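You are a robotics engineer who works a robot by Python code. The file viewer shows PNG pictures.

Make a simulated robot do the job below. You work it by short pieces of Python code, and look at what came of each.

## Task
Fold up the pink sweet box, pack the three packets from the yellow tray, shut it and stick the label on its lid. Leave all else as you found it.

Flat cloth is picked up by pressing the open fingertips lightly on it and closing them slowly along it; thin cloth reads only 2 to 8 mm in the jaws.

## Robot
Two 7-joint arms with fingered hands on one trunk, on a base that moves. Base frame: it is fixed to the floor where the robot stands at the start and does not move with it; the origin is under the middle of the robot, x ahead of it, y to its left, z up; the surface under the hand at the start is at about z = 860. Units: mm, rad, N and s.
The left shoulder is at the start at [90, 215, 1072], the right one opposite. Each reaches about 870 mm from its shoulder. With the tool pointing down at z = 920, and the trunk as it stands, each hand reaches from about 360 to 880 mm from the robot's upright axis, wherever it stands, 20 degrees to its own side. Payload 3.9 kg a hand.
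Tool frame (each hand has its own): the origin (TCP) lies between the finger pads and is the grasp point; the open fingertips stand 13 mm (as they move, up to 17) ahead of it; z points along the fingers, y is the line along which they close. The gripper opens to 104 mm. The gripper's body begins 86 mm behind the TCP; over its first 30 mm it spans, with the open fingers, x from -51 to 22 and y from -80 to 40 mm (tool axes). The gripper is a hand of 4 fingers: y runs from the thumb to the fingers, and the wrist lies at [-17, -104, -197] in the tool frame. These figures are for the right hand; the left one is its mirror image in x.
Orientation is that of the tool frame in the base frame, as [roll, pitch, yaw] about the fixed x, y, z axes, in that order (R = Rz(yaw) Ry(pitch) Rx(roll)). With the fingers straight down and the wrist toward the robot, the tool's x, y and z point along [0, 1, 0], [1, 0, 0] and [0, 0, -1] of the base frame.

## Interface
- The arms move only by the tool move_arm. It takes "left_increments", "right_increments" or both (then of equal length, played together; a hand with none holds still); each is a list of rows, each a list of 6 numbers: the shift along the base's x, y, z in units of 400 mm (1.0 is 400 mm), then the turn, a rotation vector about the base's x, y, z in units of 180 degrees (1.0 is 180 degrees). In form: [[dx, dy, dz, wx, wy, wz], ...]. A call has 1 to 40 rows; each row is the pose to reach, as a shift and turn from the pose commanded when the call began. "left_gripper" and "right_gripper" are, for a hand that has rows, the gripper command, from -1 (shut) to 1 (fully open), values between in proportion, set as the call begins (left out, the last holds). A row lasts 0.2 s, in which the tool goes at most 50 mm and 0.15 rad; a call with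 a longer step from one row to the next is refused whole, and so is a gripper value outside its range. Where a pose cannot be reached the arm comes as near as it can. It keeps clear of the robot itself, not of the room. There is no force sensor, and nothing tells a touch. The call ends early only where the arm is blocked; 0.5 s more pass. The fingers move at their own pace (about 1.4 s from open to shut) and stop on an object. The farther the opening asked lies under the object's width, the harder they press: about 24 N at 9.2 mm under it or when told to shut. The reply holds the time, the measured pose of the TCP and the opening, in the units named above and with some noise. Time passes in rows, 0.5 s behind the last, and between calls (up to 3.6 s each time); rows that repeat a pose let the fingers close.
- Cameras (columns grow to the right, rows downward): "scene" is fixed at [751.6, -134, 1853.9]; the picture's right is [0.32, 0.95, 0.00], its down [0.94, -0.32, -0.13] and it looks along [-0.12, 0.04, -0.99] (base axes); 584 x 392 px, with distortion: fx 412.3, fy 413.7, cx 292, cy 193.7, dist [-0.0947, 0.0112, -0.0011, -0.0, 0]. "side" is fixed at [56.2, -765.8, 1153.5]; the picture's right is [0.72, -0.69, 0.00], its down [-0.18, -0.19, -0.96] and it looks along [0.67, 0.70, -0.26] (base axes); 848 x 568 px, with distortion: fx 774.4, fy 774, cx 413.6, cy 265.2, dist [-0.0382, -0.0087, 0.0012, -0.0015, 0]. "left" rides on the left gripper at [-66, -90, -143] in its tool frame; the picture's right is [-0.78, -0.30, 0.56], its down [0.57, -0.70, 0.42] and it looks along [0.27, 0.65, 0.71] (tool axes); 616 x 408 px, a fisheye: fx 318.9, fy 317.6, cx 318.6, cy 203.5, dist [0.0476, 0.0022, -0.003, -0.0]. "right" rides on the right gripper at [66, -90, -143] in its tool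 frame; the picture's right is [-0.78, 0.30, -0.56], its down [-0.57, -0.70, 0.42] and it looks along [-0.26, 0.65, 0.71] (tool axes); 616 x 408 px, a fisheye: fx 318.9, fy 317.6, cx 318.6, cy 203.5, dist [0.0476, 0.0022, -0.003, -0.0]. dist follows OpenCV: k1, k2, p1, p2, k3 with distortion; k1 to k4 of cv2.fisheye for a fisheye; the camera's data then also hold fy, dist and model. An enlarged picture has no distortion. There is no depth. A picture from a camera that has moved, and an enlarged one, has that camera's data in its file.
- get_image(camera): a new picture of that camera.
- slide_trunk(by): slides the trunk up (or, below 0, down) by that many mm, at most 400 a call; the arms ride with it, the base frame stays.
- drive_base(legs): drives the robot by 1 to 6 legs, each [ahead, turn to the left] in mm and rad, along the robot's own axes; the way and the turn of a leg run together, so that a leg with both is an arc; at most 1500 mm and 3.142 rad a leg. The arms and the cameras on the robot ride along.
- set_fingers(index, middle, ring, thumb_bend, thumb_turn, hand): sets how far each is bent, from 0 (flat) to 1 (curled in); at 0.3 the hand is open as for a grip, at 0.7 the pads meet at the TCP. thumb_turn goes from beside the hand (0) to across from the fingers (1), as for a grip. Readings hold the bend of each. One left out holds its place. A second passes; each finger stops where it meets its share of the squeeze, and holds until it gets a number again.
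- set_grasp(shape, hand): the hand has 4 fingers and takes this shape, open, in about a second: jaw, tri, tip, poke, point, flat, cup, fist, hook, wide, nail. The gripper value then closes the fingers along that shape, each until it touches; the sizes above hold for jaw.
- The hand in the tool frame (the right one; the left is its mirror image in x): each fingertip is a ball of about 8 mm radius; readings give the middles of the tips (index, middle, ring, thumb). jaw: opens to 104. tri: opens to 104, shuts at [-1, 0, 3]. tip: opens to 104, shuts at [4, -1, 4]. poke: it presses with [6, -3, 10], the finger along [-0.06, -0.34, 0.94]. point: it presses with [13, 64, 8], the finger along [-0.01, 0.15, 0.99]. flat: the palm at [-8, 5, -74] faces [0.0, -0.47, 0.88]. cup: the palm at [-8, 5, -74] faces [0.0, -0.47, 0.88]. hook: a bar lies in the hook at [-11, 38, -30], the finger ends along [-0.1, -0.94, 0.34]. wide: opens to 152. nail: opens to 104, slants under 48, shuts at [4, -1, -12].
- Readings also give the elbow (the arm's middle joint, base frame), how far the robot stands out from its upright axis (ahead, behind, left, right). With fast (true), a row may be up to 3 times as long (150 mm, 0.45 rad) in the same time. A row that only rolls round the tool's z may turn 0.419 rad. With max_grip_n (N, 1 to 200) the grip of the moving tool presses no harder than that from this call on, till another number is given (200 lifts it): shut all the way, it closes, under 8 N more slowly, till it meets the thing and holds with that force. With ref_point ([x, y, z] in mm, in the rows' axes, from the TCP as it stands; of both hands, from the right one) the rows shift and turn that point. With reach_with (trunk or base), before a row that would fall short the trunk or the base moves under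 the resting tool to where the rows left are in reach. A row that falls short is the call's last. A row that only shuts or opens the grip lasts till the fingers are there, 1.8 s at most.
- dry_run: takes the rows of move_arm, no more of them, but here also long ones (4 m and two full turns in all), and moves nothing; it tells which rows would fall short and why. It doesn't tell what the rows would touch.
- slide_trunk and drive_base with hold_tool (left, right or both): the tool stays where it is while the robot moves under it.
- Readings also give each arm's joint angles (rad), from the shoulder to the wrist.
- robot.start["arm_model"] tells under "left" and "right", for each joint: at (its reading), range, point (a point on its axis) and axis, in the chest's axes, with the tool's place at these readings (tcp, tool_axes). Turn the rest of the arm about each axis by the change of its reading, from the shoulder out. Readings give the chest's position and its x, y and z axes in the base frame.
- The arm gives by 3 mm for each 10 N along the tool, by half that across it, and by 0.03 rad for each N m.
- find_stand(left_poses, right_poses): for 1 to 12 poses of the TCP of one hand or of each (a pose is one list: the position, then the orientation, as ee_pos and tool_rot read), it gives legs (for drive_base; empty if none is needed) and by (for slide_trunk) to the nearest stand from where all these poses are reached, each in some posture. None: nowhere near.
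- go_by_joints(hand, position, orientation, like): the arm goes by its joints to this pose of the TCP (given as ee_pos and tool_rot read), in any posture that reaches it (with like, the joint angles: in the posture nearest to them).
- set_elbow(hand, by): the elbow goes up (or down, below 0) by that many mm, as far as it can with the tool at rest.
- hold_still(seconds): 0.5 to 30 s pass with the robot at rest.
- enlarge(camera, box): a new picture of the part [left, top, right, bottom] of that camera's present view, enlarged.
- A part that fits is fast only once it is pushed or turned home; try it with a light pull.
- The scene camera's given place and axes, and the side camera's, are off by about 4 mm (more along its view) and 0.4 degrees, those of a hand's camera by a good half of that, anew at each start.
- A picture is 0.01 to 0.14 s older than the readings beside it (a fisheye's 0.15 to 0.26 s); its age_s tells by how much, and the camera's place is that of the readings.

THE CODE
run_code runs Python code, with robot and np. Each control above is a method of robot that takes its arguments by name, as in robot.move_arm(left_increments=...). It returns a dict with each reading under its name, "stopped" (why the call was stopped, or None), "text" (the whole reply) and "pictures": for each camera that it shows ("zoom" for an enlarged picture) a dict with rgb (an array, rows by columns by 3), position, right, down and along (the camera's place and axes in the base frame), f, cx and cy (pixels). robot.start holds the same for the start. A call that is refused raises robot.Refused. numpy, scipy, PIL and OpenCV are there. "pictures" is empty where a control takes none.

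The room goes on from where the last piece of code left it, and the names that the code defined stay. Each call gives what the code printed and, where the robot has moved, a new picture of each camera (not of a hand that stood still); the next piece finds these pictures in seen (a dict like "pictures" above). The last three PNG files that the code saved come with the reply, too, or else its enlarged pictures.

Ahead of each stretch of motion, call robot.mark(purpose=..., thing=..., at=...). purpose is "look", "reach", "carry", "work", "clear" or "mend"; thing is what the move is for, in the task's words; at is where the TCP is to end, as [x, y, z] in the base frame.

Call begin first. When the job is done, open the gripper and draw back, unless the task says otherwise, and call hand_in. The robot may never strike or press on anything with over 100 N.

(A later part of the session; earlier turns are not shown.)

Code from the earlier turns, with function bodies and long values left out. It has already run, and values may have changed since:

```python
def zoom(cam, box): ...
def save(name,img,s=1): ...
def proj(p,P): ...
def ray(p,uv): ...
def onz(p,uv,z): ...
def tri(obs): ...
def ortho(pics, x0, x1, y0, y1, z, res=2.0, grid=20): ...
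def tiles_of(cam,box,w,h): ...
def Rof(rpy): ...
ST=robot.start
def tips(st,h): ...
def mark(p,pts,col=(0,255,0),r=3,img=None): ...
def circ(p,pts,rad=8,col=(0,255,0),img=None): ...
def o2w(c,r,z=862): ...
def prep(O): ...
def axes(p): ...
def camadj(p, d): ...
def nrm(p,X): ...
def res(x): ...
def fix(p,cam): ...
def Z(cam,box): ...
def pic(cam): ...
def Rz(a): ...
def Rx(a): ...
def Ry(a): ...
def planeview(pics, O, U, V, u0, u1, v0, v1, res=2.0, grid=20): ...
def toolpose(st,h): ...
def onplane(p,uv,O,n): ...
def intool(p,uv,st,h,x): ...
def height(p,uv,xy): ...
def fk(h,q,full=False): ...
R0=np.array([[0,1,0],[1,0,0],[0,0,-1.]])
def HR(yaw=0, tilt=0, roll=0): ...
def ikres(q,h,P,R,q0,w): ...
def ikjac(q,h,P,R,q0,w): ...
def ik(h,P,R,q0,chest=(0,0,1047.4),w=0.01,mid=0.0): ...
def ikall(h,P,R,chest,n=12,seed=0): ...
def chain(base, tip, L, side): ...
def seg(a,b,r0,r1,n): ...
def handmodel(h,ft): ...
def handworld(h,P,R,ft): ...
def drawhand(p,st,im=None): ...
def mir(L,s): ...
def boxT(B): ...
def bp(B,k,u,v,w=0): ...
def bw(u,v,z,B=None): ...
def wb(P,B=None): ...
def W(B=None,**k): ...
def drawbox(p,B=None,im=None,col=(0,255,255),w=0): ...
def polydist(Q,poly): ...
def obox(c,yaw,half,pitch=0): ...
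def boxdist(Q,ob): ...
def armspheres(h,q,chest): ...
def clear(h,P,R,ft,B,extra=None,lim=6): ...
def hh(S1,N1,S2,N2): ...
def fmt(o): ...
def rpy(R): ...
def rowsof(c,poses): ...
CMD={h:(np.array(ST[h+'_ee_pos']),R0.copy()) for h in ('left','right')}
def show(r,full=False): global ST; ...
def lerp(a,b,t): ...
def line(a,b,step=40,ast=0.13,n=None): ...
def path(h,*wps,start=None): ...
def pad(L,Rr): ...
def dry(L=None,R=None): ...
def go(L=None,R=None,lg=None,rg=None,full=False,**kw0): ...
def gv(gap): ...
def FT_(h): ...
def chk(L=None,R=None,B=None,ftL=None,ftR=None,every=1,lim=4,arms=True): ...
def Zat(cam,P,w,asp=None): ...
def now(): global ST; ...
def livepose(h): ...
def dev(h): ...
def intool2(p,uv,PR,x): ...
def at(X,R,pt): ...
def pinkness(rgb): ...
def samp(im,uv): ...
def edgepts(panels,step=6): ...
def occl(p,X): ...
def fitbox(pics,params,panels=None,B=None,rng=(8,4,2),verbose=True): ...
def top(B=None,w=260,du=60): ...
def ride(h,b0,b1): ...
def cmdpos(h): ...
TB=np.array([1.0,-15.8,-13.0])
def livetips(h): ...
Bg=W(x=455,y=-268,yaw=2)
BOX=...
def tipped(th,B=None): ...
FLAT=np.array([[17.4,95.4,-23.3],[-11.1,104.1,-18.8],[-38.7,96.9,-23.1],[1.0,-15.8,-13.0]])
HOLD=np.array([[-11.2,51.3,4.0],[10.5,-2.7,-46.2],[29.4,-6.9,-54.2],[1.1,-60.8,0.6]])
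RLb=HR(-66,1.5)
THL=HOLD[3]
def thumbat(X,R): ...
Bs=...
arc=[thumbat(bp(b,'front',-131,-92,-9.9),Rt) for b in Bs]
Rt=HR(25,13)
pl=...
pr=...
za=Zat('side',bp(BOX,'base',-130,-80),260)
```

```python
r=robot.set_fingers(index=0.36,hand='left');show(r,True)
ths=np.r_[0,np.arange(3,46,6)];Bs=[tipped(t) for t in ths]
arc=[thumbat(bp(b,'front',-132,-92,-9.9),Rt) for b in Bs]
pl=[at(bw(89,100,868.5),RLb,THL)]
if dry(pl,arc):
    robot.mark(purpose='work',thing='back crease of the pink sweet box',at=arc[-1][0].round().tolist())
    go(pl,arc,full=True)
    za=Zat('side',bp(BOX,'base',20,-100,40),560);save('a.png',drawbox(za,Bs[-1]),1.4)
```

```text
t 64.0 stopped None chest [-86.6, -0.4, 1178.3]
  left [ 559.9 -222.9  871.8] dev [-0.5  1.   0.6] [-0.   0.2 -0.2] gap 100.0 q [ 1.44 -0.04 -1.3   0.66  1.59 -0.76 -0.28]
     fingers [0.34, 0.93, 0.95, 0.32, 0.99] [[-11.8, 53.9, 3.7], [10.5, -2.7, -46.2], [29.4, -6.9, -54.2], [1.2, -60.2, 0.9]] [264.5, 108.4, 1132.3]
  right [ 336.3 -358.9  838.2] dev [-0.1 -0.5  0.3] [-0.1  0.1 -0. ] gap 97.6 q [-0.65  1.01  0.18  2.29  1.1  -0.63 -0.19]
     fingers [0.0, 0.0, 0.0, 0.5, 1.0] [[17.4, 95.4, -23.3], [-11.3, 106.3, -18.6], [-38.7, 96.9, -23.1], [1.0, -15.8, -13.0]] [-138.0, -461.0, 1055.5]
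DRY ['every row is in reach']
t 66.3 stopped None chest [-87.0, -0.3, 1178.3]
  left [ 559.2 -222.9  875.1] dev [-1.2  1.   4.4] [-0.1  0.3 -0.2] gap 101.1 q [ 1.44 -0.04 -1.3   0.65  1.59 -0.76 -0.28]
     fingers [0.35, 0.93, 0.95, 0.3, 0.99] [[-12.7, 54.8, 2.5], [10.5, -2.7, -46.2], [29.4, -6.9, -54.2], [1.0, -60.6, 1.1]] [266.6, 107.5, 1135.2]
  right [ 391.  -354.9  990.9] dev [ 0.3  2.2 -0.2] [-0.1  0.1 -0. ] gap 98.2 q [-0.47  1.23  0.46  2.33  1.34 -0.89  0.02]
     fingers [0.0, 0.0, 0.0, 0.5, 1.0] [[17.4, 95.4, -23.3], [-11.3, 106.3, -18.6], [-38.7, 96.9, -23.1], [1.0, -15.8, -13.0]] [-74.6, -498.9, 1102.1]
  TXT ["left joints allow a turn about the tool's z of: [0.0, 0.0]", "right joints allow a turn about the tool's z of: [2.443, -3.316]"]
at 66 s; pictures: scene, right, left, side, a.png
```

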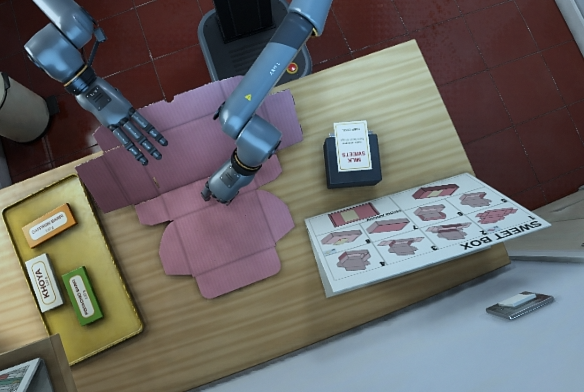

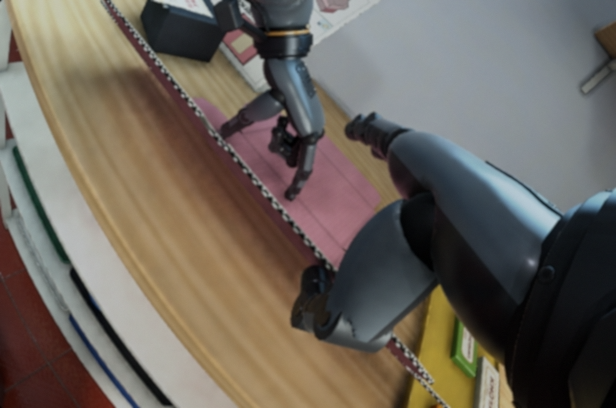

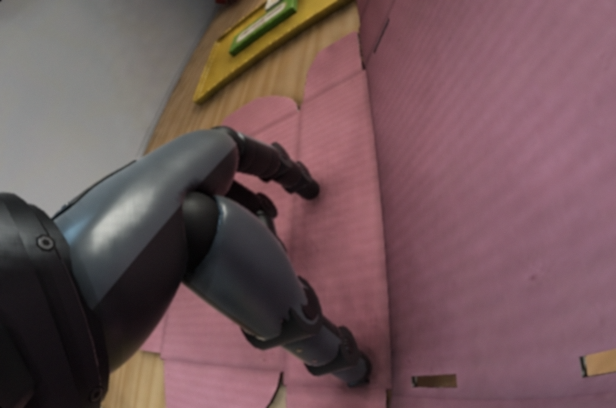

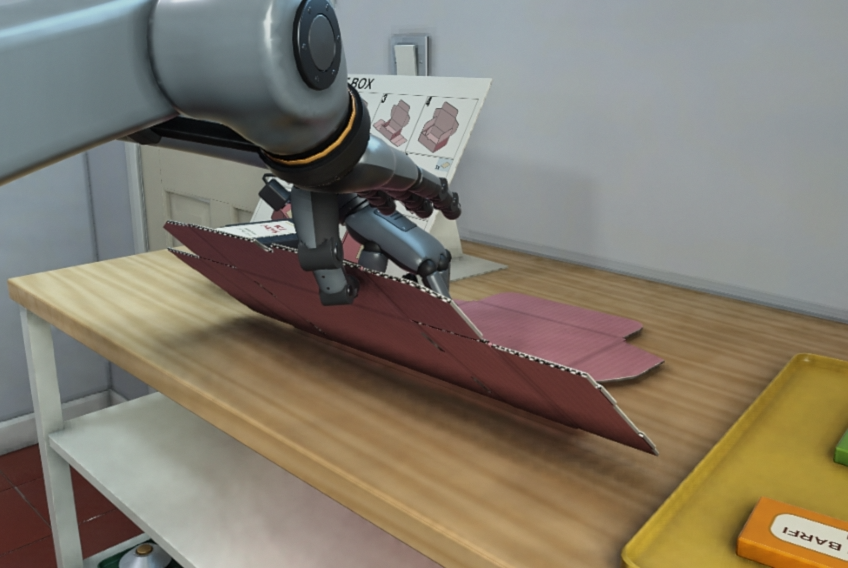

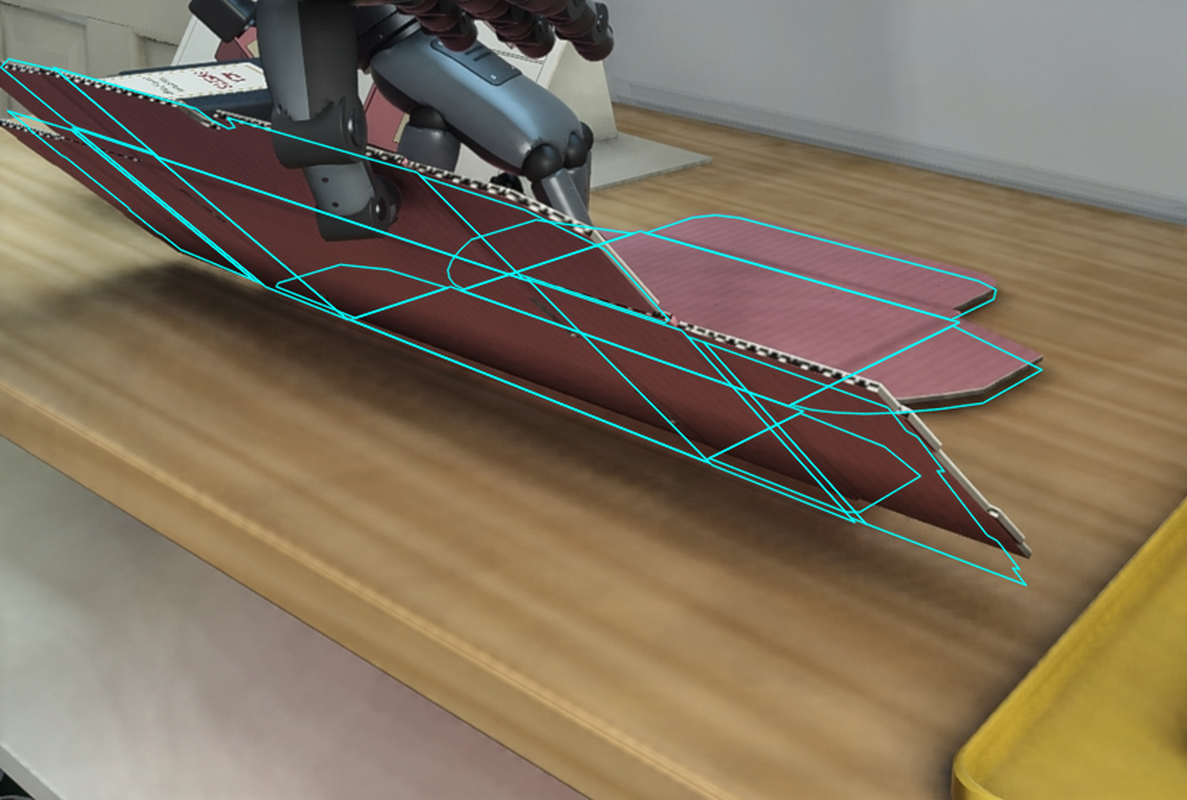

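```python
Bt=tipped(45)
ps=[Zat('side',bp(Bt,'base',0,-150),330),Zat('side',bp(Bt,'base',-60,120),260),Zat('side',bp(Bt,'lid',250,-50),260),Zat('scene',bp(Bt,'base',0,-130),170),Zat('scene',bp(Bt,'base',0,130),170),Zat('scene',bp(Bt,'lid',230,0),170)]
Bt=fitbox(ps,['x','y','z','yaw','roll','pitch','front','back','lid'],B=Bt,rng=(8,5,3,2))
print([bp(Bt,'base',74,v).round(1) for v in (-113,113)],[bp(Bt,'back',143,v).round(1) for v in (-113,113)],bp(Bt,'tuck',350,0))
save('a.png',drawbox(za,Bt),1.4)
```

```text
fit {'x': 469.24, 'y': -269.4, 'z': 917.57, 'yaw': 1.6, 'roll': -1.2, 'pitch': 42.36, 'front': 3.46, 'back': 39.51, 'lid': 2.64} n 855 inl 649
[array([ 527.1, -381.8,  870.1]), array([ 520.8, -156. ,  865.4])] [array([ 596. , -380. ,  866.7]), array([ 589.7, -154.1,  861.9])] [ 799.73  -261.299  863.513]
at 66 s; pictures: a.png
```

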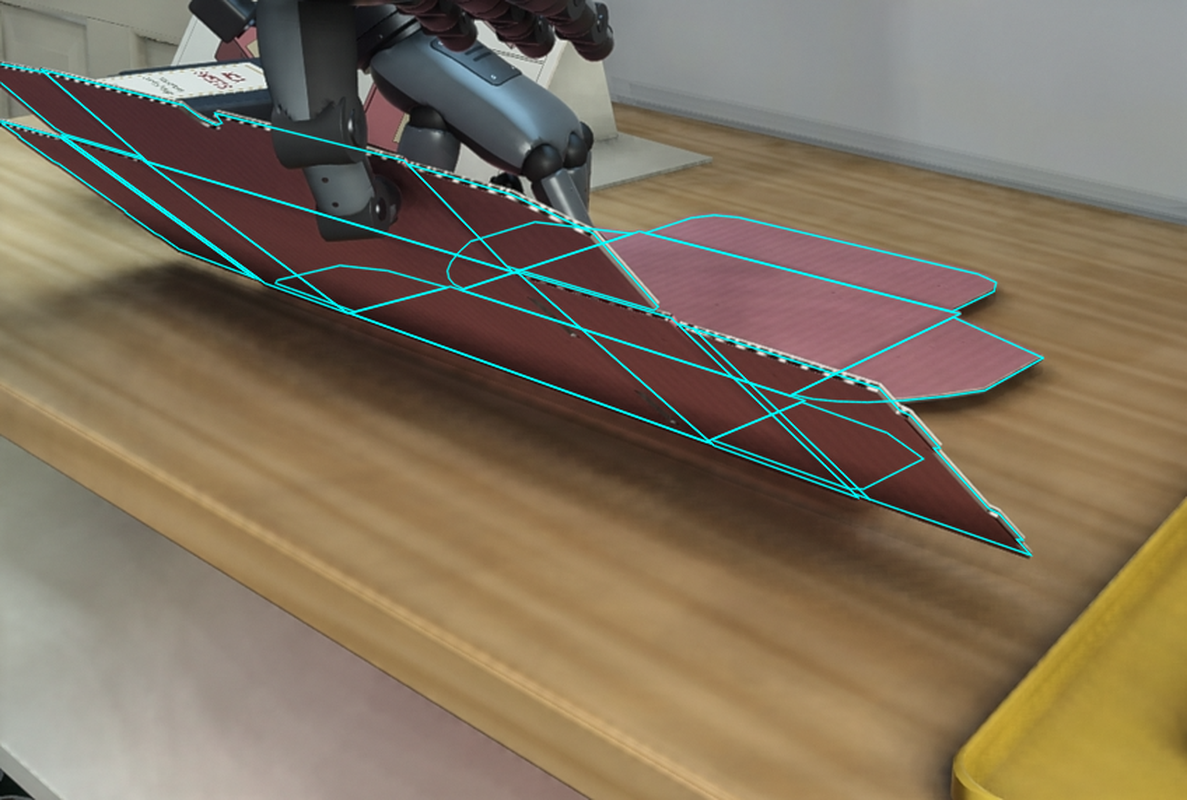

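```python
def HRl(yaw,tilt,roll): return Rz(np.radians(yaw))@Rx(np.radians(roll))@Ry(-np.radians(tilt))@R0
def minclear(h,P,R,ft,B,q=None,skip=('base','sideL','sideR','table','inL','inR','rimL','rimR')):
    o,S,N=clear(h,P,R,ft,B,None if q is None else armspheres(h,q,ST['chest position']),60)
    o={k:v for k,v in o.items() if k[1] not in skip};k=min(o,key=o.get) if o else None
    return (round(o[k],1),str(k[0]),k[1]) if o else (60,'','')
BOX=W(x=450.1,y=-270,yaw=1.5)
Ba=W(front=110);Bb=W(front=90,back=105,lid=9,wingR=7)
res_=[]
for yw in (-45,-60,-75,-88):
  for ro in (0,10,20):
    for u in (-20,-10,0,10,20):
      for v in (60,85):
        R=HRl(yw,1.3,ro);P=bw(u,v,871);q,e,a,PP=ik('left',P,R,[1.3,.3,-1.3,1.4,1.3,-.8,.1],ST['chest position'])
        c1=minclear('left',P,R,HOLD,Ba,q);c2=minclear('left',P,R,HOLD,Bb,q)
        res_.append((min(c1[0],c2[0]),yw,ro,u,v,round(e),c1,c2))
res_.sort(reverse=True)
for t in res_[:12]: print(t)
```

```text
(np.float64(8.1), -75, 10, -10, 85, 0, (np.float64(8.1), 'thumb', 'feL'), (np.float64(8.7), 'wrist', 'wingL'))
(np.float64(7.1), -75, 20, 0, 85, 0, (np.float64(7.1), 'thumb', 'front'), (np.float64(15.0), 'ring', 'lid'))
(np.float64(6.4), -75, 20, 0, 60, 0, (np.float64(6.4), 'thumb', 'front'), (np.float64(15.0), 'ring', 'lid'))
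(np.float64(6.3), -75, 10, -10, 60, 0, (np.float64(6.7), 'thumb', 'front'), (np.float64(6.3), 'wrist', 'wingL'))
(np.float64(5.9), -75, 20, 10, 85, 0, (np.float64(16.4), 'thumb', 'front'), (np.float64(5.9), 'ring', 'lid'))
(np.float64(5.9), -75, 20, 10, 60, 0, (np.float64(16.0), 'thumb', 'front'), (np.float64(5.9), 'ring', 'lid'))
(np.float64(4.4), -88, 20, 0, 85, 0, (np.float64(4.4), 'index', 'front'), (np.float64(9.9), 'wrist', 'wingL'))
(np.float64(4.4), -88, 20, 0, 60, 0, (np.float64(4.4), 'index', 'front'), (np.float64(7.2), 'wrist', 'wingL'))
(np.float64(0.5), -60, 20, 10, 85, 0, (np.float64(8.3), 'thumb', 'front'), (np.float64(0.5), 'ring', 'lid'))
(np.float64(0.5), -60, 20, 10, 60, 0, (np.float64(8.3), 'thumb', 'front'), (np.float64(0.5), 'ring', 'lid'))
(np.float64(0.1), -88, 20, 10, 85, 0, (np.float64(13.5), 'index', 'front'), (np.float64(0.1), 'wrist', 'wingL'))
(np.float64(-0.8), -75, 10, 0, 85, 0, (np.float64(18.0), 'thumb', 'feL'), (np.float64(-0.8), 'wrist', 'wingL'))
at 66 s; pictures: none, as the robot has not moved
```

```python
RLh=HRl(-75,1.3,12)
HOLD=FT_('left').copy()
def holdpose(u,v,R,B=None,over=2.3,ft=None):
    ft=HOLD if ft is None else ft
    zi=(R@ft[0])[2]-7.3;zt=(R@ft[3])[2]-8.4
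    return (bw(u,v,863-over-(zi+zt)/2,B),R),zi-zt
PH,dzz=holdpose(-7,62,RLh);print(PH[0],dzz)
RLh=HRl(-75,1.3-np.degrees(dzz/115),12);PH,dzz=holdpose(-7,62,RLh);print(PH[0],dzz)
def under(th,off=0): return thumbat(bp(tipped(th),'front',-132,-92,-9.9-off),Rt)
pr=[under(t) for t in (39,33,27)];pl=[CMD['left']]*3;Bs=[tipped(t) for t in (37,31,25)]
p2=path('left',(CMD['left'][0]+[-5,0,30],CMD['left'][1],15),(PH[0]+[35,0,62],lerp(CMD['left'],PH,.6)[1],35),(PH[0]+[8,0,56],RLh,30))
pl+=p2;pr+=[pr[-1]]*len(p2);Bs+=[tipped(25)]*len(p2)
for th,dz in ((21,42),(16,31),(11,21),(6,11),(2,4),(0,0)):
    pl.append((PH[0]+[dz/7,0,dz],RLh));pr.append(under(th,3));Bs.append(W(tipped(th),back=25))
chk(pl,pr,B=Bs,lim=8)
dry(pl,pr)
```

```text
[ 441.479 -208.204  871.591] -0.5565382047219742
[ 441.479 -208.204  871.604] -0.010274552168516138
0  |L thumbtip/back:-3 indextip/back:-1 thumbtip/table:-0 indextip/table:2 thumb/back:2 index/back:4 thumbtip/beL:5 thumb/table:5 thumbtip/base:7 index/table:7 |R thumbtip/front:-7 thumb/front:-6 thumb/feR:6 
1  |L thumbtip/back:-3 indextip/back:-1 thumbtip/table:-0 indextip/table:2 thumb/back:2 index/back:4 thumbtip/beL:5 thumb/table:5 thumbtip/base:7 index/table:7 |R thumbtip/front:-7 thumb/front:-6 thumb/feR:5 
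2  |L thumbtip/back:-3 indextip/back:-1 thumbtip/table:-0 indextip/table:2 thumb/back:2 index/back:4 thumbtip/beL:5 thumb/table:5 thumbtip/base:7 index/table:7 |R thumbtip/front:-7 thumb/front:-7 thumb/feR:5 
3  |L thumbtip/back:7 |R thumbtip/front:-7 thumb/front:-7 thumb/feR:5 
4  |L  |R thumbtip/front:-7 thumb/front:-7 thumb/feR:5 
5  |L  |R thumbtip/front:-7 thumb/front:-7 thumb/feR:5 
6  |L  |R thumbtip/front:-7 thumb/front:-7 thumb/feR:5 
7  |L  |R thumbtip/front:-7 thumb/front:-7 thumb/feR:5 
8  |L  |R thumbtip/front:-7 thumb/front:-7 thumb/feR:5 
9  |L  |R thumbtip/front:-7 thumb/front:-7 thumb/feR:5 
10  |L thumbtip/sideL:5 thumbtip/base:6 |R thumb/front:3 thumbtip/front:3 
11  |L thumbtip/sideL:3 thumbtip/base:3 indextip/base:6 thumb/sideL:8 thumb/base:8 |R thumb/front:2 thumbtip/front:3 
12  |L thumbtip/sideL:1 thumbtip/base:2 indextip/base:3 thumb/sideL:6 thumb/base:6 |R thumb/front:1 thumbtip/front:3 thumb/feR:7 
13  |L thumbtip/sideL:-1 thumbtip/base:0 indextip/base:0 thumb/sideL:5 thumb/base:5 index/base:5 |R thumb/front:-0 thumbtip/front:3 thumb/feR:6 
14  |L thumbtip/sideL:-2 indextip/base:-1 thumbtip/base:-0 index/base:4 thumb/sideL:4 thumb/base:4 indextip/table:4 thumbtip/table:5 |R thumb/front:-1 thumbtip/front:3 thumb/feR:5 
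15  |L indextip/base:-3 thumbtip/sideL:-2 thumbtip/base:-1 indextip/table:0 thumbtip/table:1 index/base:3 thumb/sideL:3 thumb/base:4 index/table:6 thumb/table:6 |R thumb/front:-2 thumbtip/front:3 thumb/feR:5 
q end [ 1.35  0.35 -1.51  1.58  0.92 -0.72  0.38] [-0.64  1.    0.19  2.29  1.1  -0.64 -0.2 ]
DRY ['every row is in reach']
at 66 s; pictures: scene, side
```

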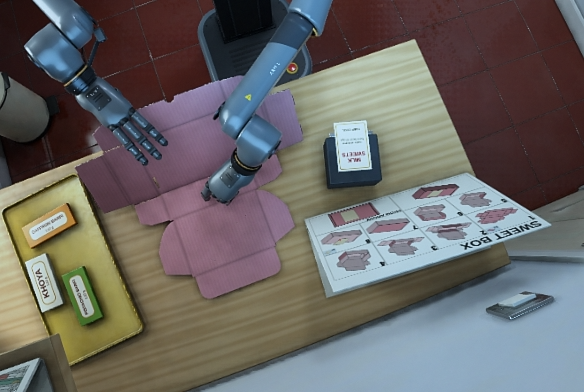

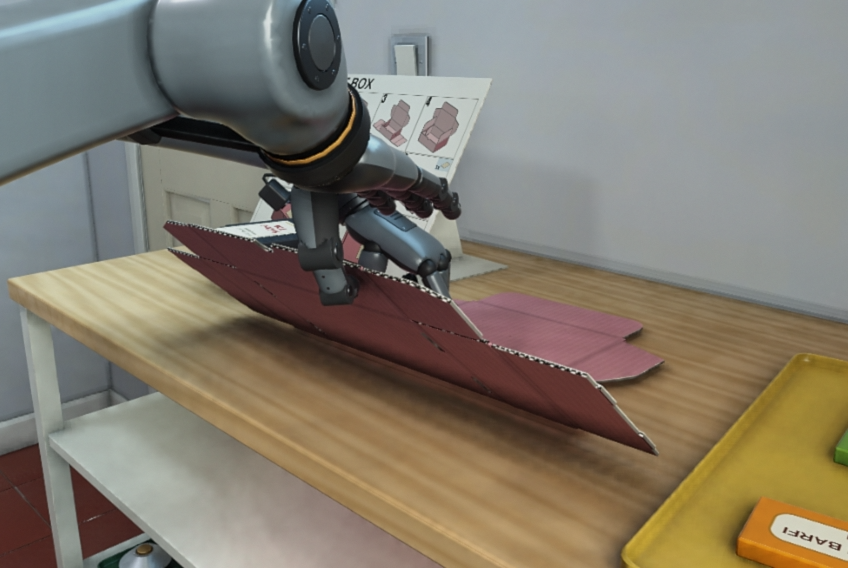

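```python
robot.mark(purpose='work',thing='base of the pink sweet box, pressed flat',at=PH[0].round().tolist())
go(pl,pr,full=True)
def look(B,spots,w=(170,300)):
    return [Zat('scene',bp(B,*s),w[0]) for s in spots]+[Zat('side',bp(B,*s),w[1]) for s in spots]
Bt=W(back=20)
ps=look(Bt,[('base',-20,-130),('base',-20,130),('lid',230,0)])
Bt=fitbox(ps,['x','y','yaw'],panels=['front','feL','feR','sideL','sideR','inL','inR'],B=Bt,rng=(8,5,3,2))
Bt=fitbox(ps,['back'],panels=['lid','tuck','wingL','wingR','beR','beL'],B=Bt,rng=(25,14,8))
Bt=fitbox(ps,['x','y','yaw','front','back','lid'],B=Bt,rng=(5,3,2))
za=Zat('side',bp(BOX,'base',90,-50,30),600);save('a.png',drawbox(za,Bt),1.4)
```

```text
t 69.8 stopped None chest [-85.9, 1.2, 1174.6]
  left [ 443.6 -207.9  873.1] dev [2.1 0.3 1.5] [-0.6 -0.3 -0.1] gap 97.3 q [ 1.42  0.37 -1.58  1.6   0.94 -0.66  0.45]
     fingers [0.36, 0.93, 0.95, 0.3, 0.98] [[-12.0, 53.1, 3.8], [10.5, -2.7, -46.2], [29.4, -6.9, -54.2], [-0.9, -59.8, 1.2]] [291.3, 219.8, 1148.5]
  right [ 337.2 -357.2  840.1] dev [-0.4  1.4  0.6] [-0.1  0.1 -0. ] gap 97.9 q [-0.65  1.01  0.2   2.3   1.1  -0.64 -0.18]
     fingers [0.0, 0.0, 0.0, 0.5, 1.0] [[17.4, 95.4, -23.3], [-11.3, 106.3, -18.6], [-38.7, 96.9, -23.1], [1.0, -15.8, -13.0]] [-138.8, -462.3, 1056.2]
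  TXT ["left joints allow a turn about the tool's z of: [1.222, -1.92]", "right joints allow a turn about the tool's z of: [2.443, -3.491]"]
fit {'x': 451.68, 'y': -269.53, 'yaw': 1.74} n 241 inl 158
fit {'back': 20.65} n 231 inl 72
fit {'x': 451.94, 'y': -269.63, 'yaw': 1.69, 'front': 1.03, 'back': 11.05, 'lid': 14.81} n 424 inl 304
at 70 s; pictures: scene, right, left, side, a.png
```

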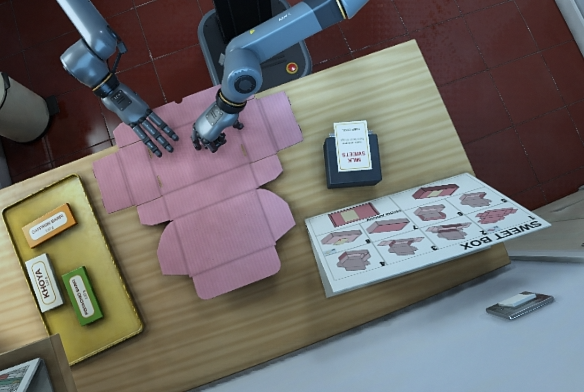

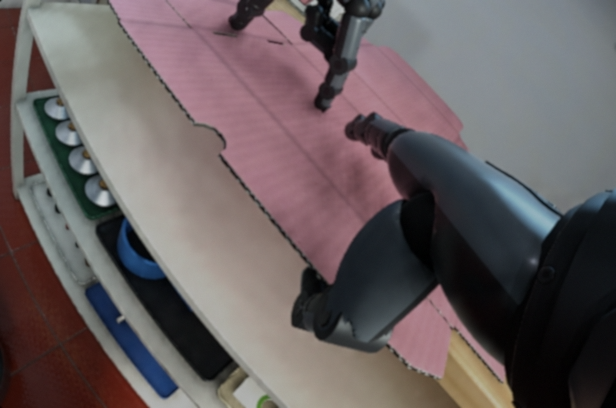

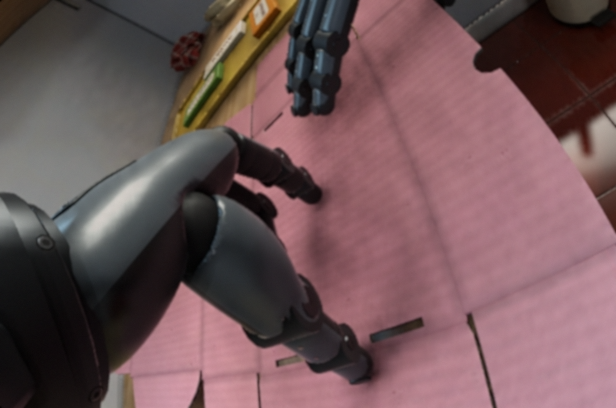

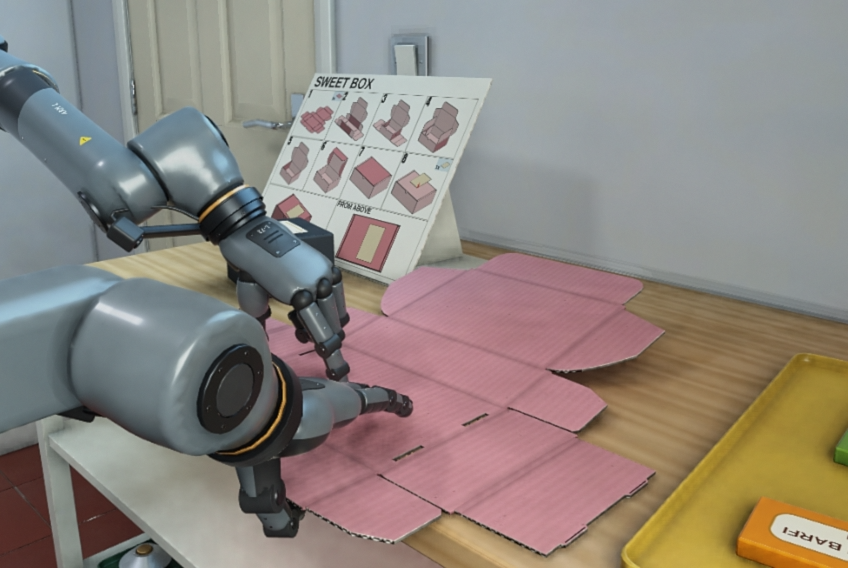

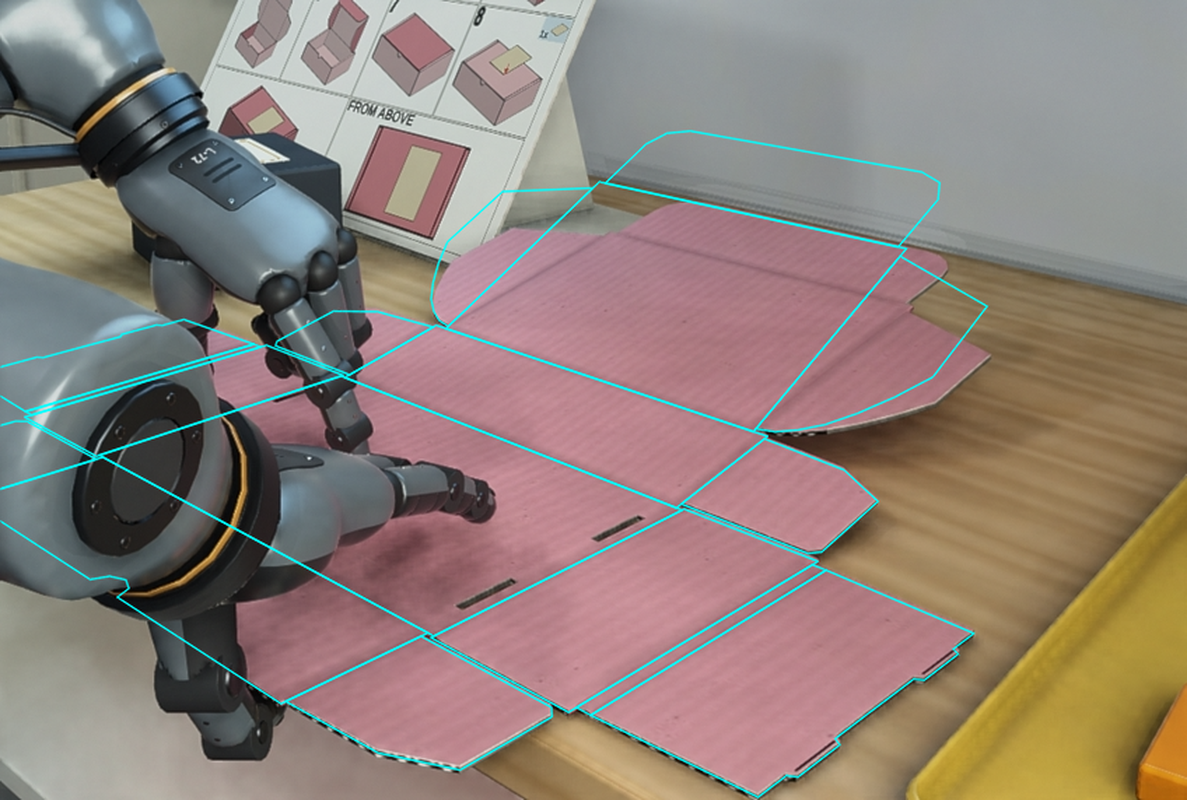

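```python
Bt=fitbox(ps,['x','y','yaw','front','back','lid'],B=W(Bt,back=11,lid=-2),rng=(5,3,2));BOX=Bt
def frontarc(ths,r=56,yw=lambda t:25-20*min(t,90)/90):
    return [thumbat(bp(W(front=t),'front',-74-r,-92,-9.9),HR(yw(t),13)) for t in ths]
ths=np.r_[np.arange(4,110,9),112];arc=frontarc(ths);Bs=[W(front=t) for t in ths]
chk(None,arc,B=Bs,lim=10);dry(None,arc)
```

```text
fit {'x': 452.0, 'y': -269.57, 'yaw': 1.72, 'front': 1.01, 'back': 11.39, 'lid': -0.43} n 551 inl 427
0  |L indextip/base:-4 thumbtip/sideL:-3 thumbtip/base:-2 indextip/table:-1 thumbtip/table:0 index/base:2 thumb/sideL:3 thumb/base:3 index/table:5 thumb/table:6 |R thumb/front:-4 thumbtip/front:0 thumb/feR:4 
1  |L indextip/base:-4 thumbtip/sideL:-3 thumbtip/base:-2 indextip/table:-1 thumbtip/table:0 index/base:2 thumb/sideL:3 thumb/base:3 index/table:5 thumb/table:6 |R thumb/front:-2 thumbtip/front:0 thumb/feR:6 
2  |L indextip/base:-4 thumbtip/sideL:-3 thumbtip/base:-2 indextip/table:-1 thumbtip/table:0 index/base:2 thumb/sideL:3 thumb/base:3 index/table:5 thumb/table:6 |R thumbtip/front:0 thumb/front:0 thumb/feR:8 
3  |L indextip/base:-4 thumbtip/sideL:-3 thumbtip/base:-2 indextip/table:-1 thumbtip/table:0 index/base:2 thumb/sideL:3 thumb/base:3 index/table:5 thumb/table:6 |R thumbtip/front:-0 thumb/front:1 
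4  |L indextip/base:-4 thumbtip/sideL:-3 thumbtip/base:-2 indextip/table:-1 thumbtip/table:0 index/base:2 thumb/sideL:3 thumb/base:3 index/table:5 thumb/table:6 |R thumbtip/front:-0 thumb/front:2 
5  |L indextip/base:-4 thumbtip/sideL:-3 thumbtip/base:-2 indextip/table:-1 thumbtip/table:0 index/base:2 thumb/sideL:3 thumb/base:3 index/table:5 thumb/table:6 |R thumbtip/front:0 thumb/front:3 
6  |L indextip/base:-4 thumbtip/sideL:-3 thumbtip/base:-2 indextip/table:-1 thumbtip/table:0 index/base:2 thumb/sideL:3 thumb/base:3 index/table:5 thumb/table:6 |R thumbtip/front:-0 thumb/front:4 
7  |L indextip/base:-4 thumbtip/sideL:-3 thumbtip/base:-2 indextip/table:-1 thumbtip/table:0 index/base:2 thumb/sideL:3 thumb/base:3 index/table:5 thumb/table:6 |R thumbtip/front:-0 thumb/front:5 
8  |L indextip/base:-4 thumbtip/sideL:-3 thumbtip/base:-2 indextip/table:-1 thumbtip/table:0 index/base:2 thumb/sideL:3 thumb/base:3 index/table:5 thumb/table:6 |R thumbtip/front:0 thumb/front:5 
9  |L indextip/base:-4 thumbtip/sideL:-3 thumbtip/base:-2 indextip/table:-1 thumbtip/table:0 index/base:2 thumb/sideL:3 thumb/base:3 index/table:5 thumb/table:6 |R thumbtip/front:0 thumb/front:6 
10  |L indextip/base:-4 thumbtip/sideL:-3 thumbtip/base:-2 indextip/table:-1 thumbtip/table:0 index/base:2 thumb/sideL:3 thumb/base:3 index/table:5 thumb/table:6 |R thumbtip/front:-0 thumb/front:6 
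11  |L indextip/base:-4 thumbtip/sideL:-3 thumbtip/base:-2 indextip/table:-1 thumbtip/table:0 index/base:2 thumb/sideL:3 thumb/base:3 index/table:5 thumb/table:6 |R thumbtip/front:0 thumb/front:6 
12  |L indextip/base:-4 thumbtip/sideL:-3 thumbtip/base:-2 indextip/table:-1 thumbtip/table:0 index/base:2 thumb/sideL:3 thumb/base:3 thumb/front:4 index/table:5 thumb/table:6 thumb/feL:8 |R thumbtip/front:0 thumb/front:6 
q end [ 1.43  0.36 -1.59  1.58  0.95 -0.67  0.44] [-0.34  0.92  0.11  2.3   0.63 -0.95  0.41]
DRY ['every row is in reach']
at 70 s; pictures: scene, side
```

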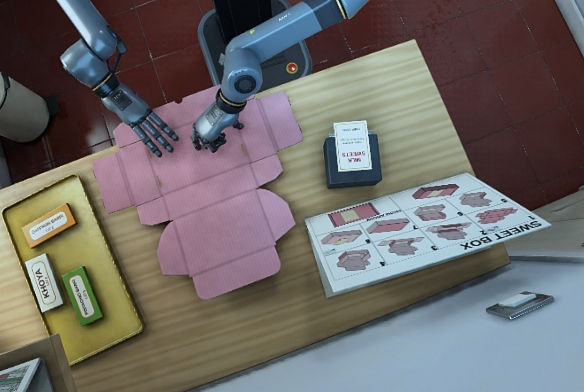

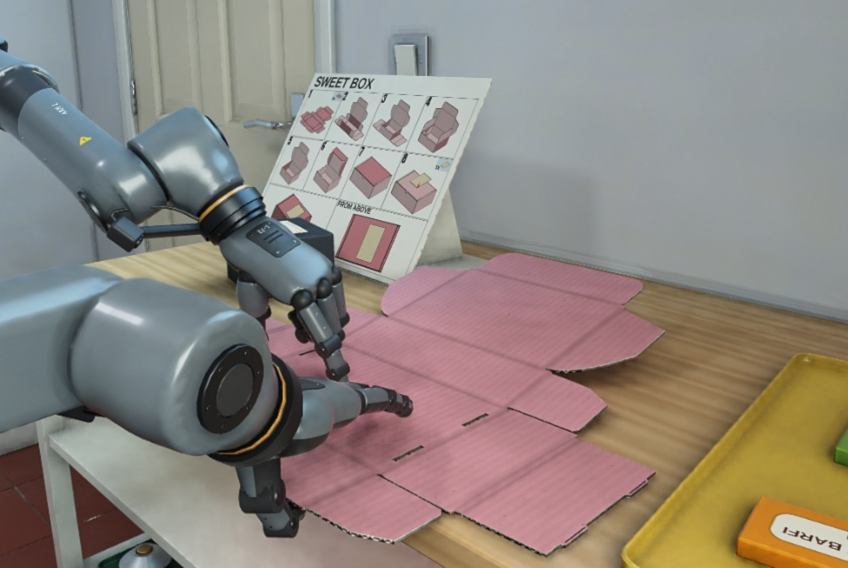

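```python
def frontarc(ths,r=57,v=-32,yw=lambda t:10-15*min(t,90)/90):
    return [thumbat(bp(W(front=t),'front',-74-r,v,-9.9),HR(yw(t),13)) for t in ths]
p0=path('right',(*thumbat(bw(-134,-32,847),HR(10,13)),20))
ths=np.arange(4,55,8);arc=p0+frontarc(ths)
ths2=np.r_[np.arange(60,110,9),112]
pl=[(CMD['left'][0]+[1,0,-1],CMD['left'][1])]
chk(pl,arc+frontarc(ths2),B=[BOX]*len(p0)+[W(front=t) for t in np.r_[ths,ths2]],lim=-5,every=3)
if dry(pl,arc+frontarc(ths2)):
    robot.mark(purpose='work',thing='front wall of the pink sweet box',at=frontarc([112])[0][0].round().tolist())
    go(pl,arc,full=True)
    Bt=W(front=48);ps=look(Bt,[('base',-40,-130),('base',-20,130),('lid',230,0)])
    Bt=fitbox(ps,['x','y','z','yaw','roll','pitch','front','back'],B=Bt,rng=(10,6,3,2))
    za=Zat('side',bp(BOX,'base',0,-50,30),600);save('a.png',drawbox(za,Bt),1.4)
```

```text
0  |L  |R  | HH (24, 'index', 'indextip')
3  |L  |R  | HH (2, 'index', 'indextip')
6  |L  |R  | HH (5, 'index', 'indextip')
9  |L  |R  | HH (20, 'index', 'indextip')
12  |L  |R  
15  |L  |R  
16  |L  |R  
q end [ 1.43  0.36 -1.59  1.58  0.95 -0.66  0.44] [-0.23  0.83 -0.13  2.38  0.24 -1.15  0.73]
DRY ['every row is in reach']
t 72.2 stopped None chest [-86.2, -0.4, 1175.2]
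  left [ 441.9 -209.4  877.1] dev [-0.6 -1.2  6.5] [-0.4 -0.3 -0.1] gap 105.9 q [ 1.43  0.37 -1.58  1.59  0.95 -0.66  0.44]
     fingers [0.31, 0.93, 0.95, 0.3, 0.99] [[-11.7, 59.5, 1.5], [10.5, -2.7, -46.2], [29.4, -6.9, -54.2], [1.1, -60.2, 0.5]] [293.5, 218.3, 1146.9]
  right [ 353.6 -306.   890.7] dev [-0.9 -0.4 -0.5] [ 0.2 -0.4 -0.1] gap 100.0 q [-0.47  0.64 -0.03  2.5   0.27 -1.06  0.44]
     fingers [0.0, 0.0, 0.0, 0.5, 1.0] [[17.4, 95.4, -23.3], [-11.3, 106.3, -18.6], [-38.7, 96.9, -23.1], [-0.3, -17.8, -11.9]] [-122.9, -389.9, 958.7]
  TXT ["left joints allow a turn about the tool's z of: [1.222, -1.396]", "right joints allow a turn about the tool's z of: [1.396, -4.189]"]
fit {'x': 454.75, 'y': -270.66, 'z': 866.58, 'yaw': 2.59, 'roll': -0.47, 'pitch': 2.48, 'front': 36.49, 'back': 11.29} n 657 inl 516
at 72 s; pictures: scene, right, left, side, a.png
```

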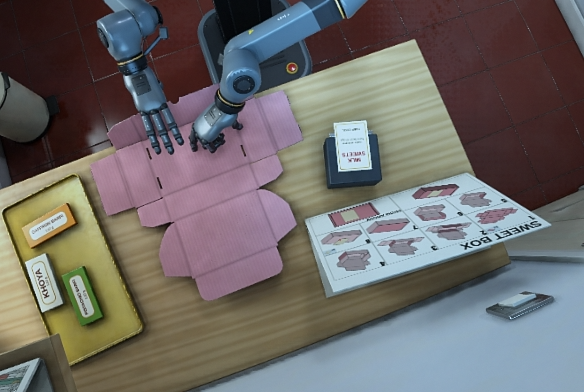

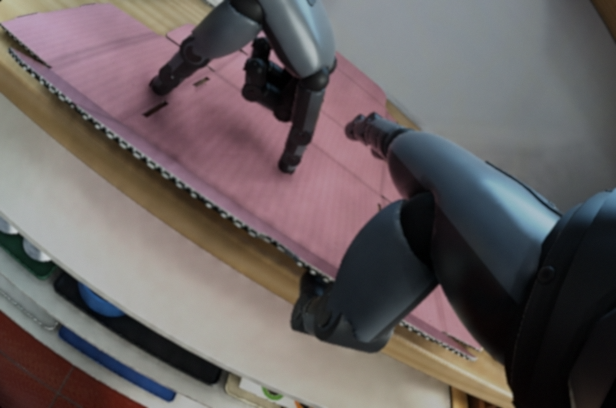

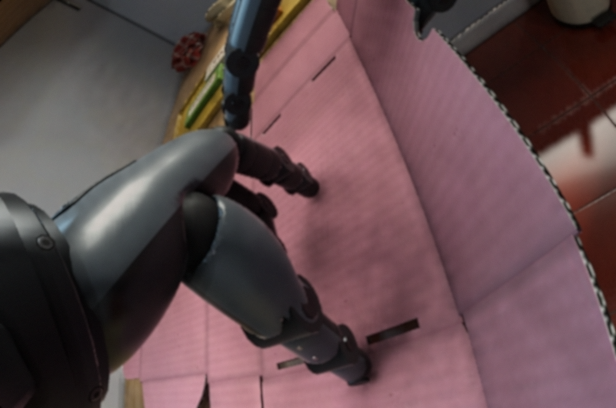

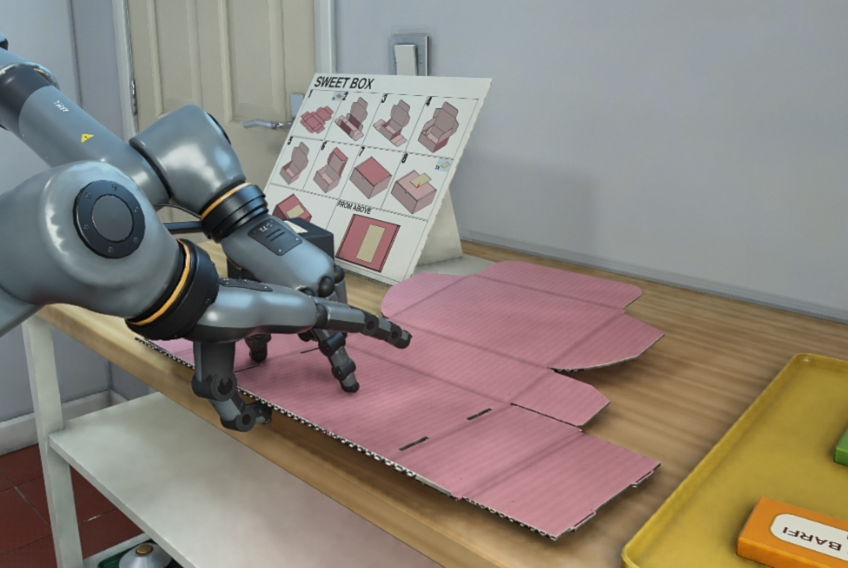

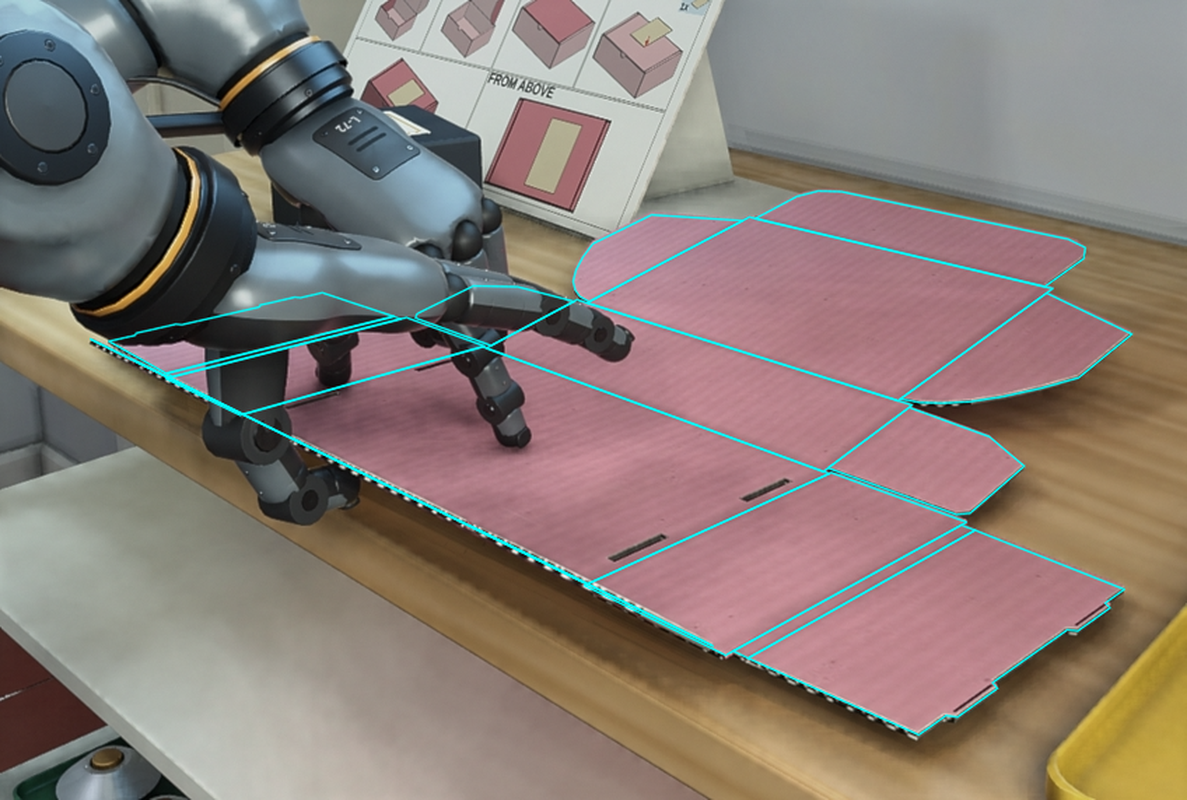

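```python
BOX=W(x=Bt['x'],y=Bt['y'],yaw=Bt['yaw'],back=11.3)
ths2=np.r_[np.arange(60,110,8),114]
arc=frontarc(ths2,r=55)
Rl=HRl(-75,0.5,12);Pl=CMD['left'][0]+[1.5,0,-2.5]
pl=line(CMD['left'],(Pl,Rl),n=3)
chk(pl,arc,B=[W(front=t) for t in ths2],lim=-4,every=2)
if dry(pl,arc):
    go(pl,arc,full=True)
    Bt=W(front=105);ps=look(Bt,[('base',-40,-130),('base',-20,130),('lid',230,0)])
    Bt=fitbox(ps,['x','y','z','yaw','roll','pitch','front','back'],B=Bt,rng=(10,6,3,2))
    za=Zat('side',bp(BOX,'base',0,-50,30),600);save('a.png',drawbox(za,Bt),1.4)
```

```text
0  |L  |R  
2  |L indextip/base:-6 thumbtip/sideL:-4 |R  
4  |L indextip/base:-6 thumbtip/sideL:-4 |R  
6  |L indextip/base:-6 thumbtip/sideL:-4 |R  
7  |L indextip/base:-6 thumbtip/sideL:-4 |R  
q end [ 1.43  0.35 -1.59  1.56  0.97 -0.67  0.43] [-0.2   0.63 -0.1   2.35  0.2  -1.22  0.56]
DRY ['every row is in reach']
t 74.1 stopped None chest [-86.3, -0.1, 1175.3]
  left [ 445.5 -209.1  871.7] dev [ 1.5 -0.9  3.6] [-0.6 -0.2  0.2] gap 105.9 q [ 1.43  0.35 -1.58  1.57  0.96 -0.67  0.43]
     fingers [0.32, 0.93, 0.95, 0.29, 0.99] [[-11.7, 59.5, 1.5], [10.5, -2.7, -46.2], [29.4, -6.9, -54.2], [1.2, -59.6, 1.2]] [293.9, 214.1, 1149.0]
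  right [ 411.4 -307.4  907.8] dev [-2.3  0.6  1.1] [-0.1 -0.1 -0.1] gap 98.6 q [-0.2   0.63 -0.1   2.36  0.2  -1.22  0.56]
     fingers [0.0, 0.0, 0.0, 0.5, 1.0] [[17.4, 95.4, -23.3], [-11.3, 106.3, -18.6], [-38.7, 96.9, -23.1], [0.3, -17.6, -12.9]] [-45.3, -391.2, 937.3]
  TXT ["left joints allow a turn about the tool's z of: [1.222, -1.047]", "right joints allow a turn about the tool's z of: [0.873, -4.189]"]
fit {'x': 469.05, 'y': -268.19, 'z': 856.86, 'yaw': 9.25, 'roll': -0.7, 'pitch': 5.21, 'front': 82.72, 'back': 18.51} n 423 inl 243
at 74 s; pictures: scene, right, left, side, a.png
```

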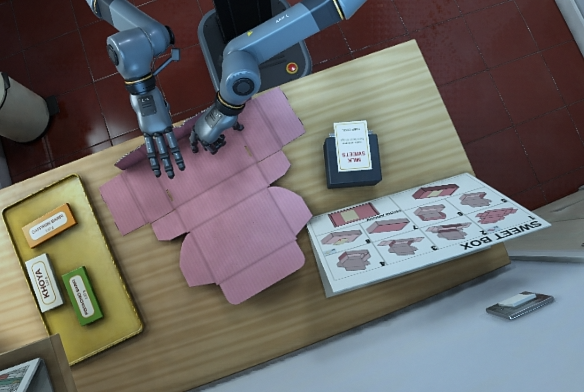

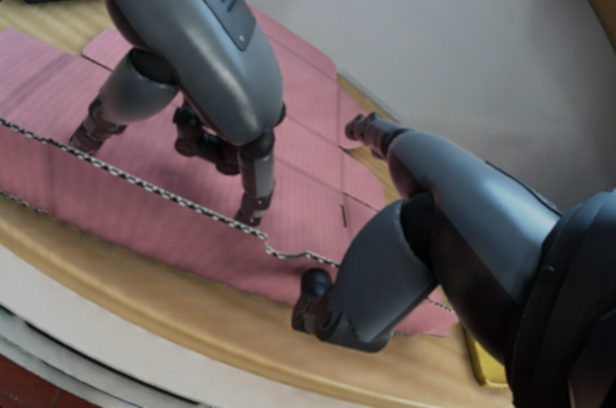

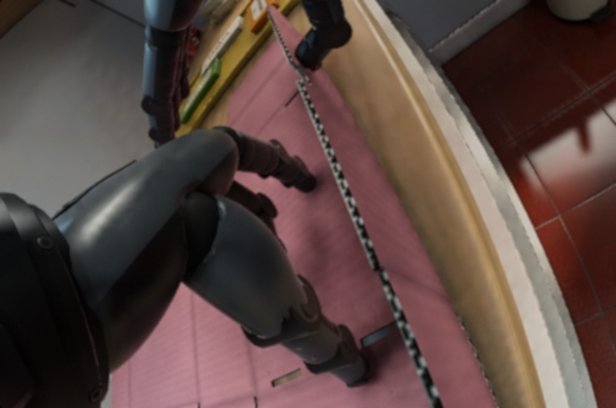

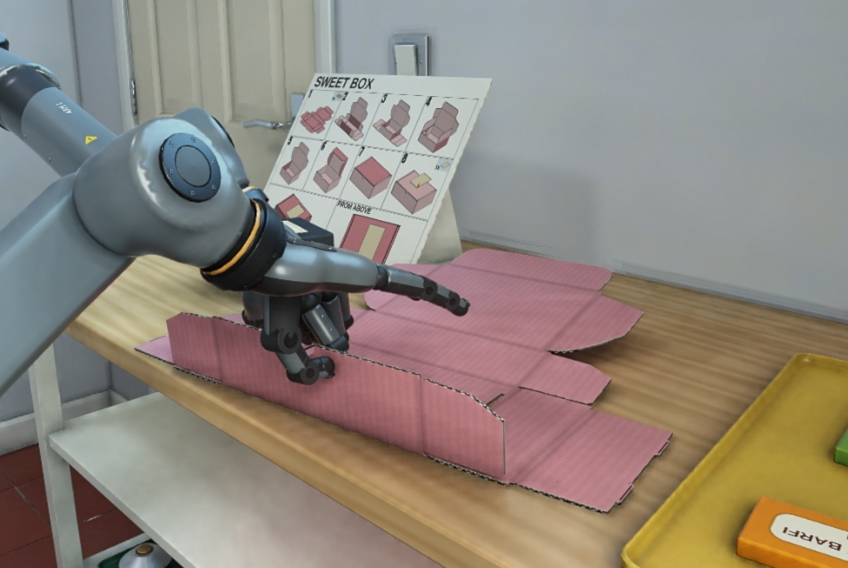

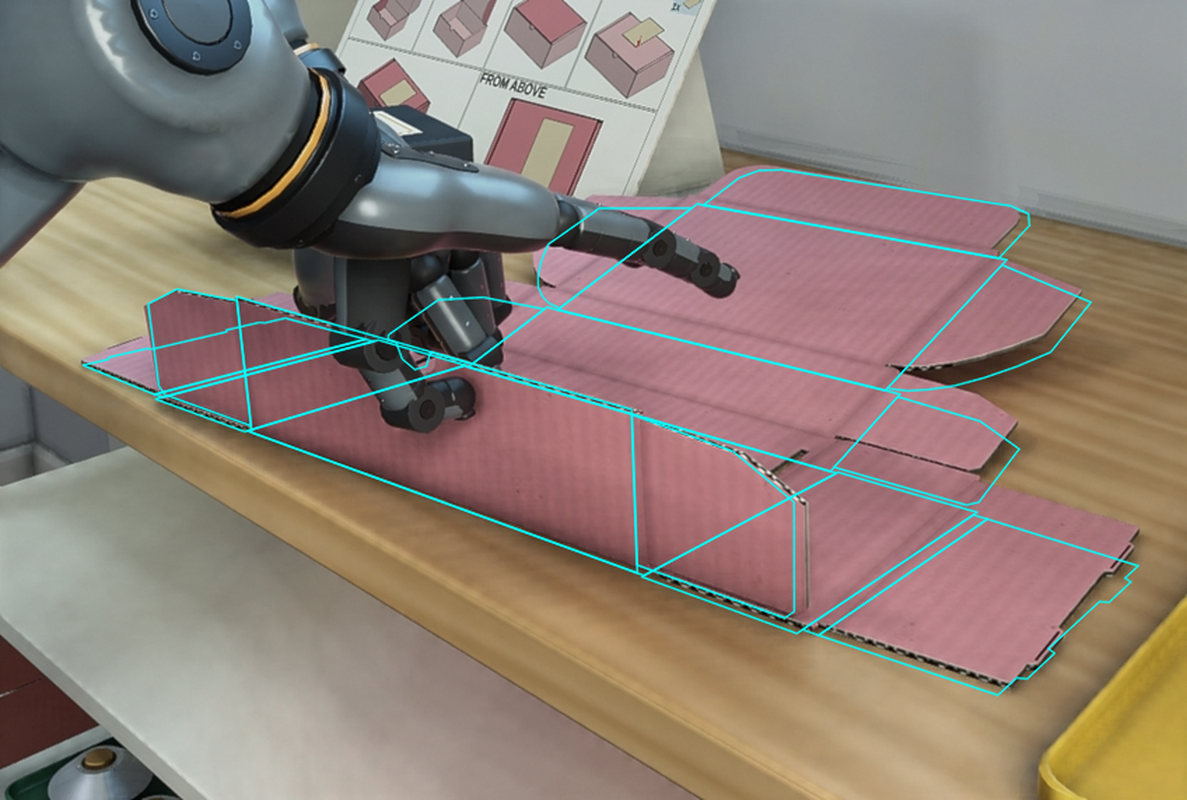

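```python
Bt=W(x=470,y=-272,yaw=9.5,front=88,back=11.3)
ps=look(Bt,[('base',-40,-130),('base',-20,130),('lid',230,0)])
Bt=fitbox(ps[:3],['x','y','yaw'],B=Bt,panels=['inL','inR','beL','beR','wingL','wingR','tuck'],rng=(10,6,3,2))
Bt=fitbox(ps,['x','y','z','yaw','roll','pitch','front','back'],B=Bt,rng=(4,3,2))
za=Zat('side',bp(BOX,'base',0,-50,30),600);save('a.png',drawbox(za,Bt),1.4)
save('b.png',drawbox(top(Bt,330,100),Bt),2)
print(wb(tips(ST,'left'),Bt),wb(tips(ST,'right'),Bt))
```

```text
fit {'x': 476.73, 'y': -263.52, 'yaw': 10.92} n 209 inl 164
fit {'x': 476.29, 'y': -263.61, 'z': 861.28, 'yaw': 10.89, 'roll': 0.0, 'pitch': -0.24, 'front': 85.83, 'back': 9.96} n 655 inl 505
[[-26.668  -0.871 868.934]
 [-19.315  62.99  919.013]
 [ -2.815  68.626 930.696]
 [-22.808 118.862 869.635]] [[ 17.413 -38.041 952.165]
 [ 20.733 -68.853 950.126]
 [  3.416 -92.388 952.424]
 [-90.972 -24.906 916.355]]
at 74 s; pictures: a.png, b.png
```

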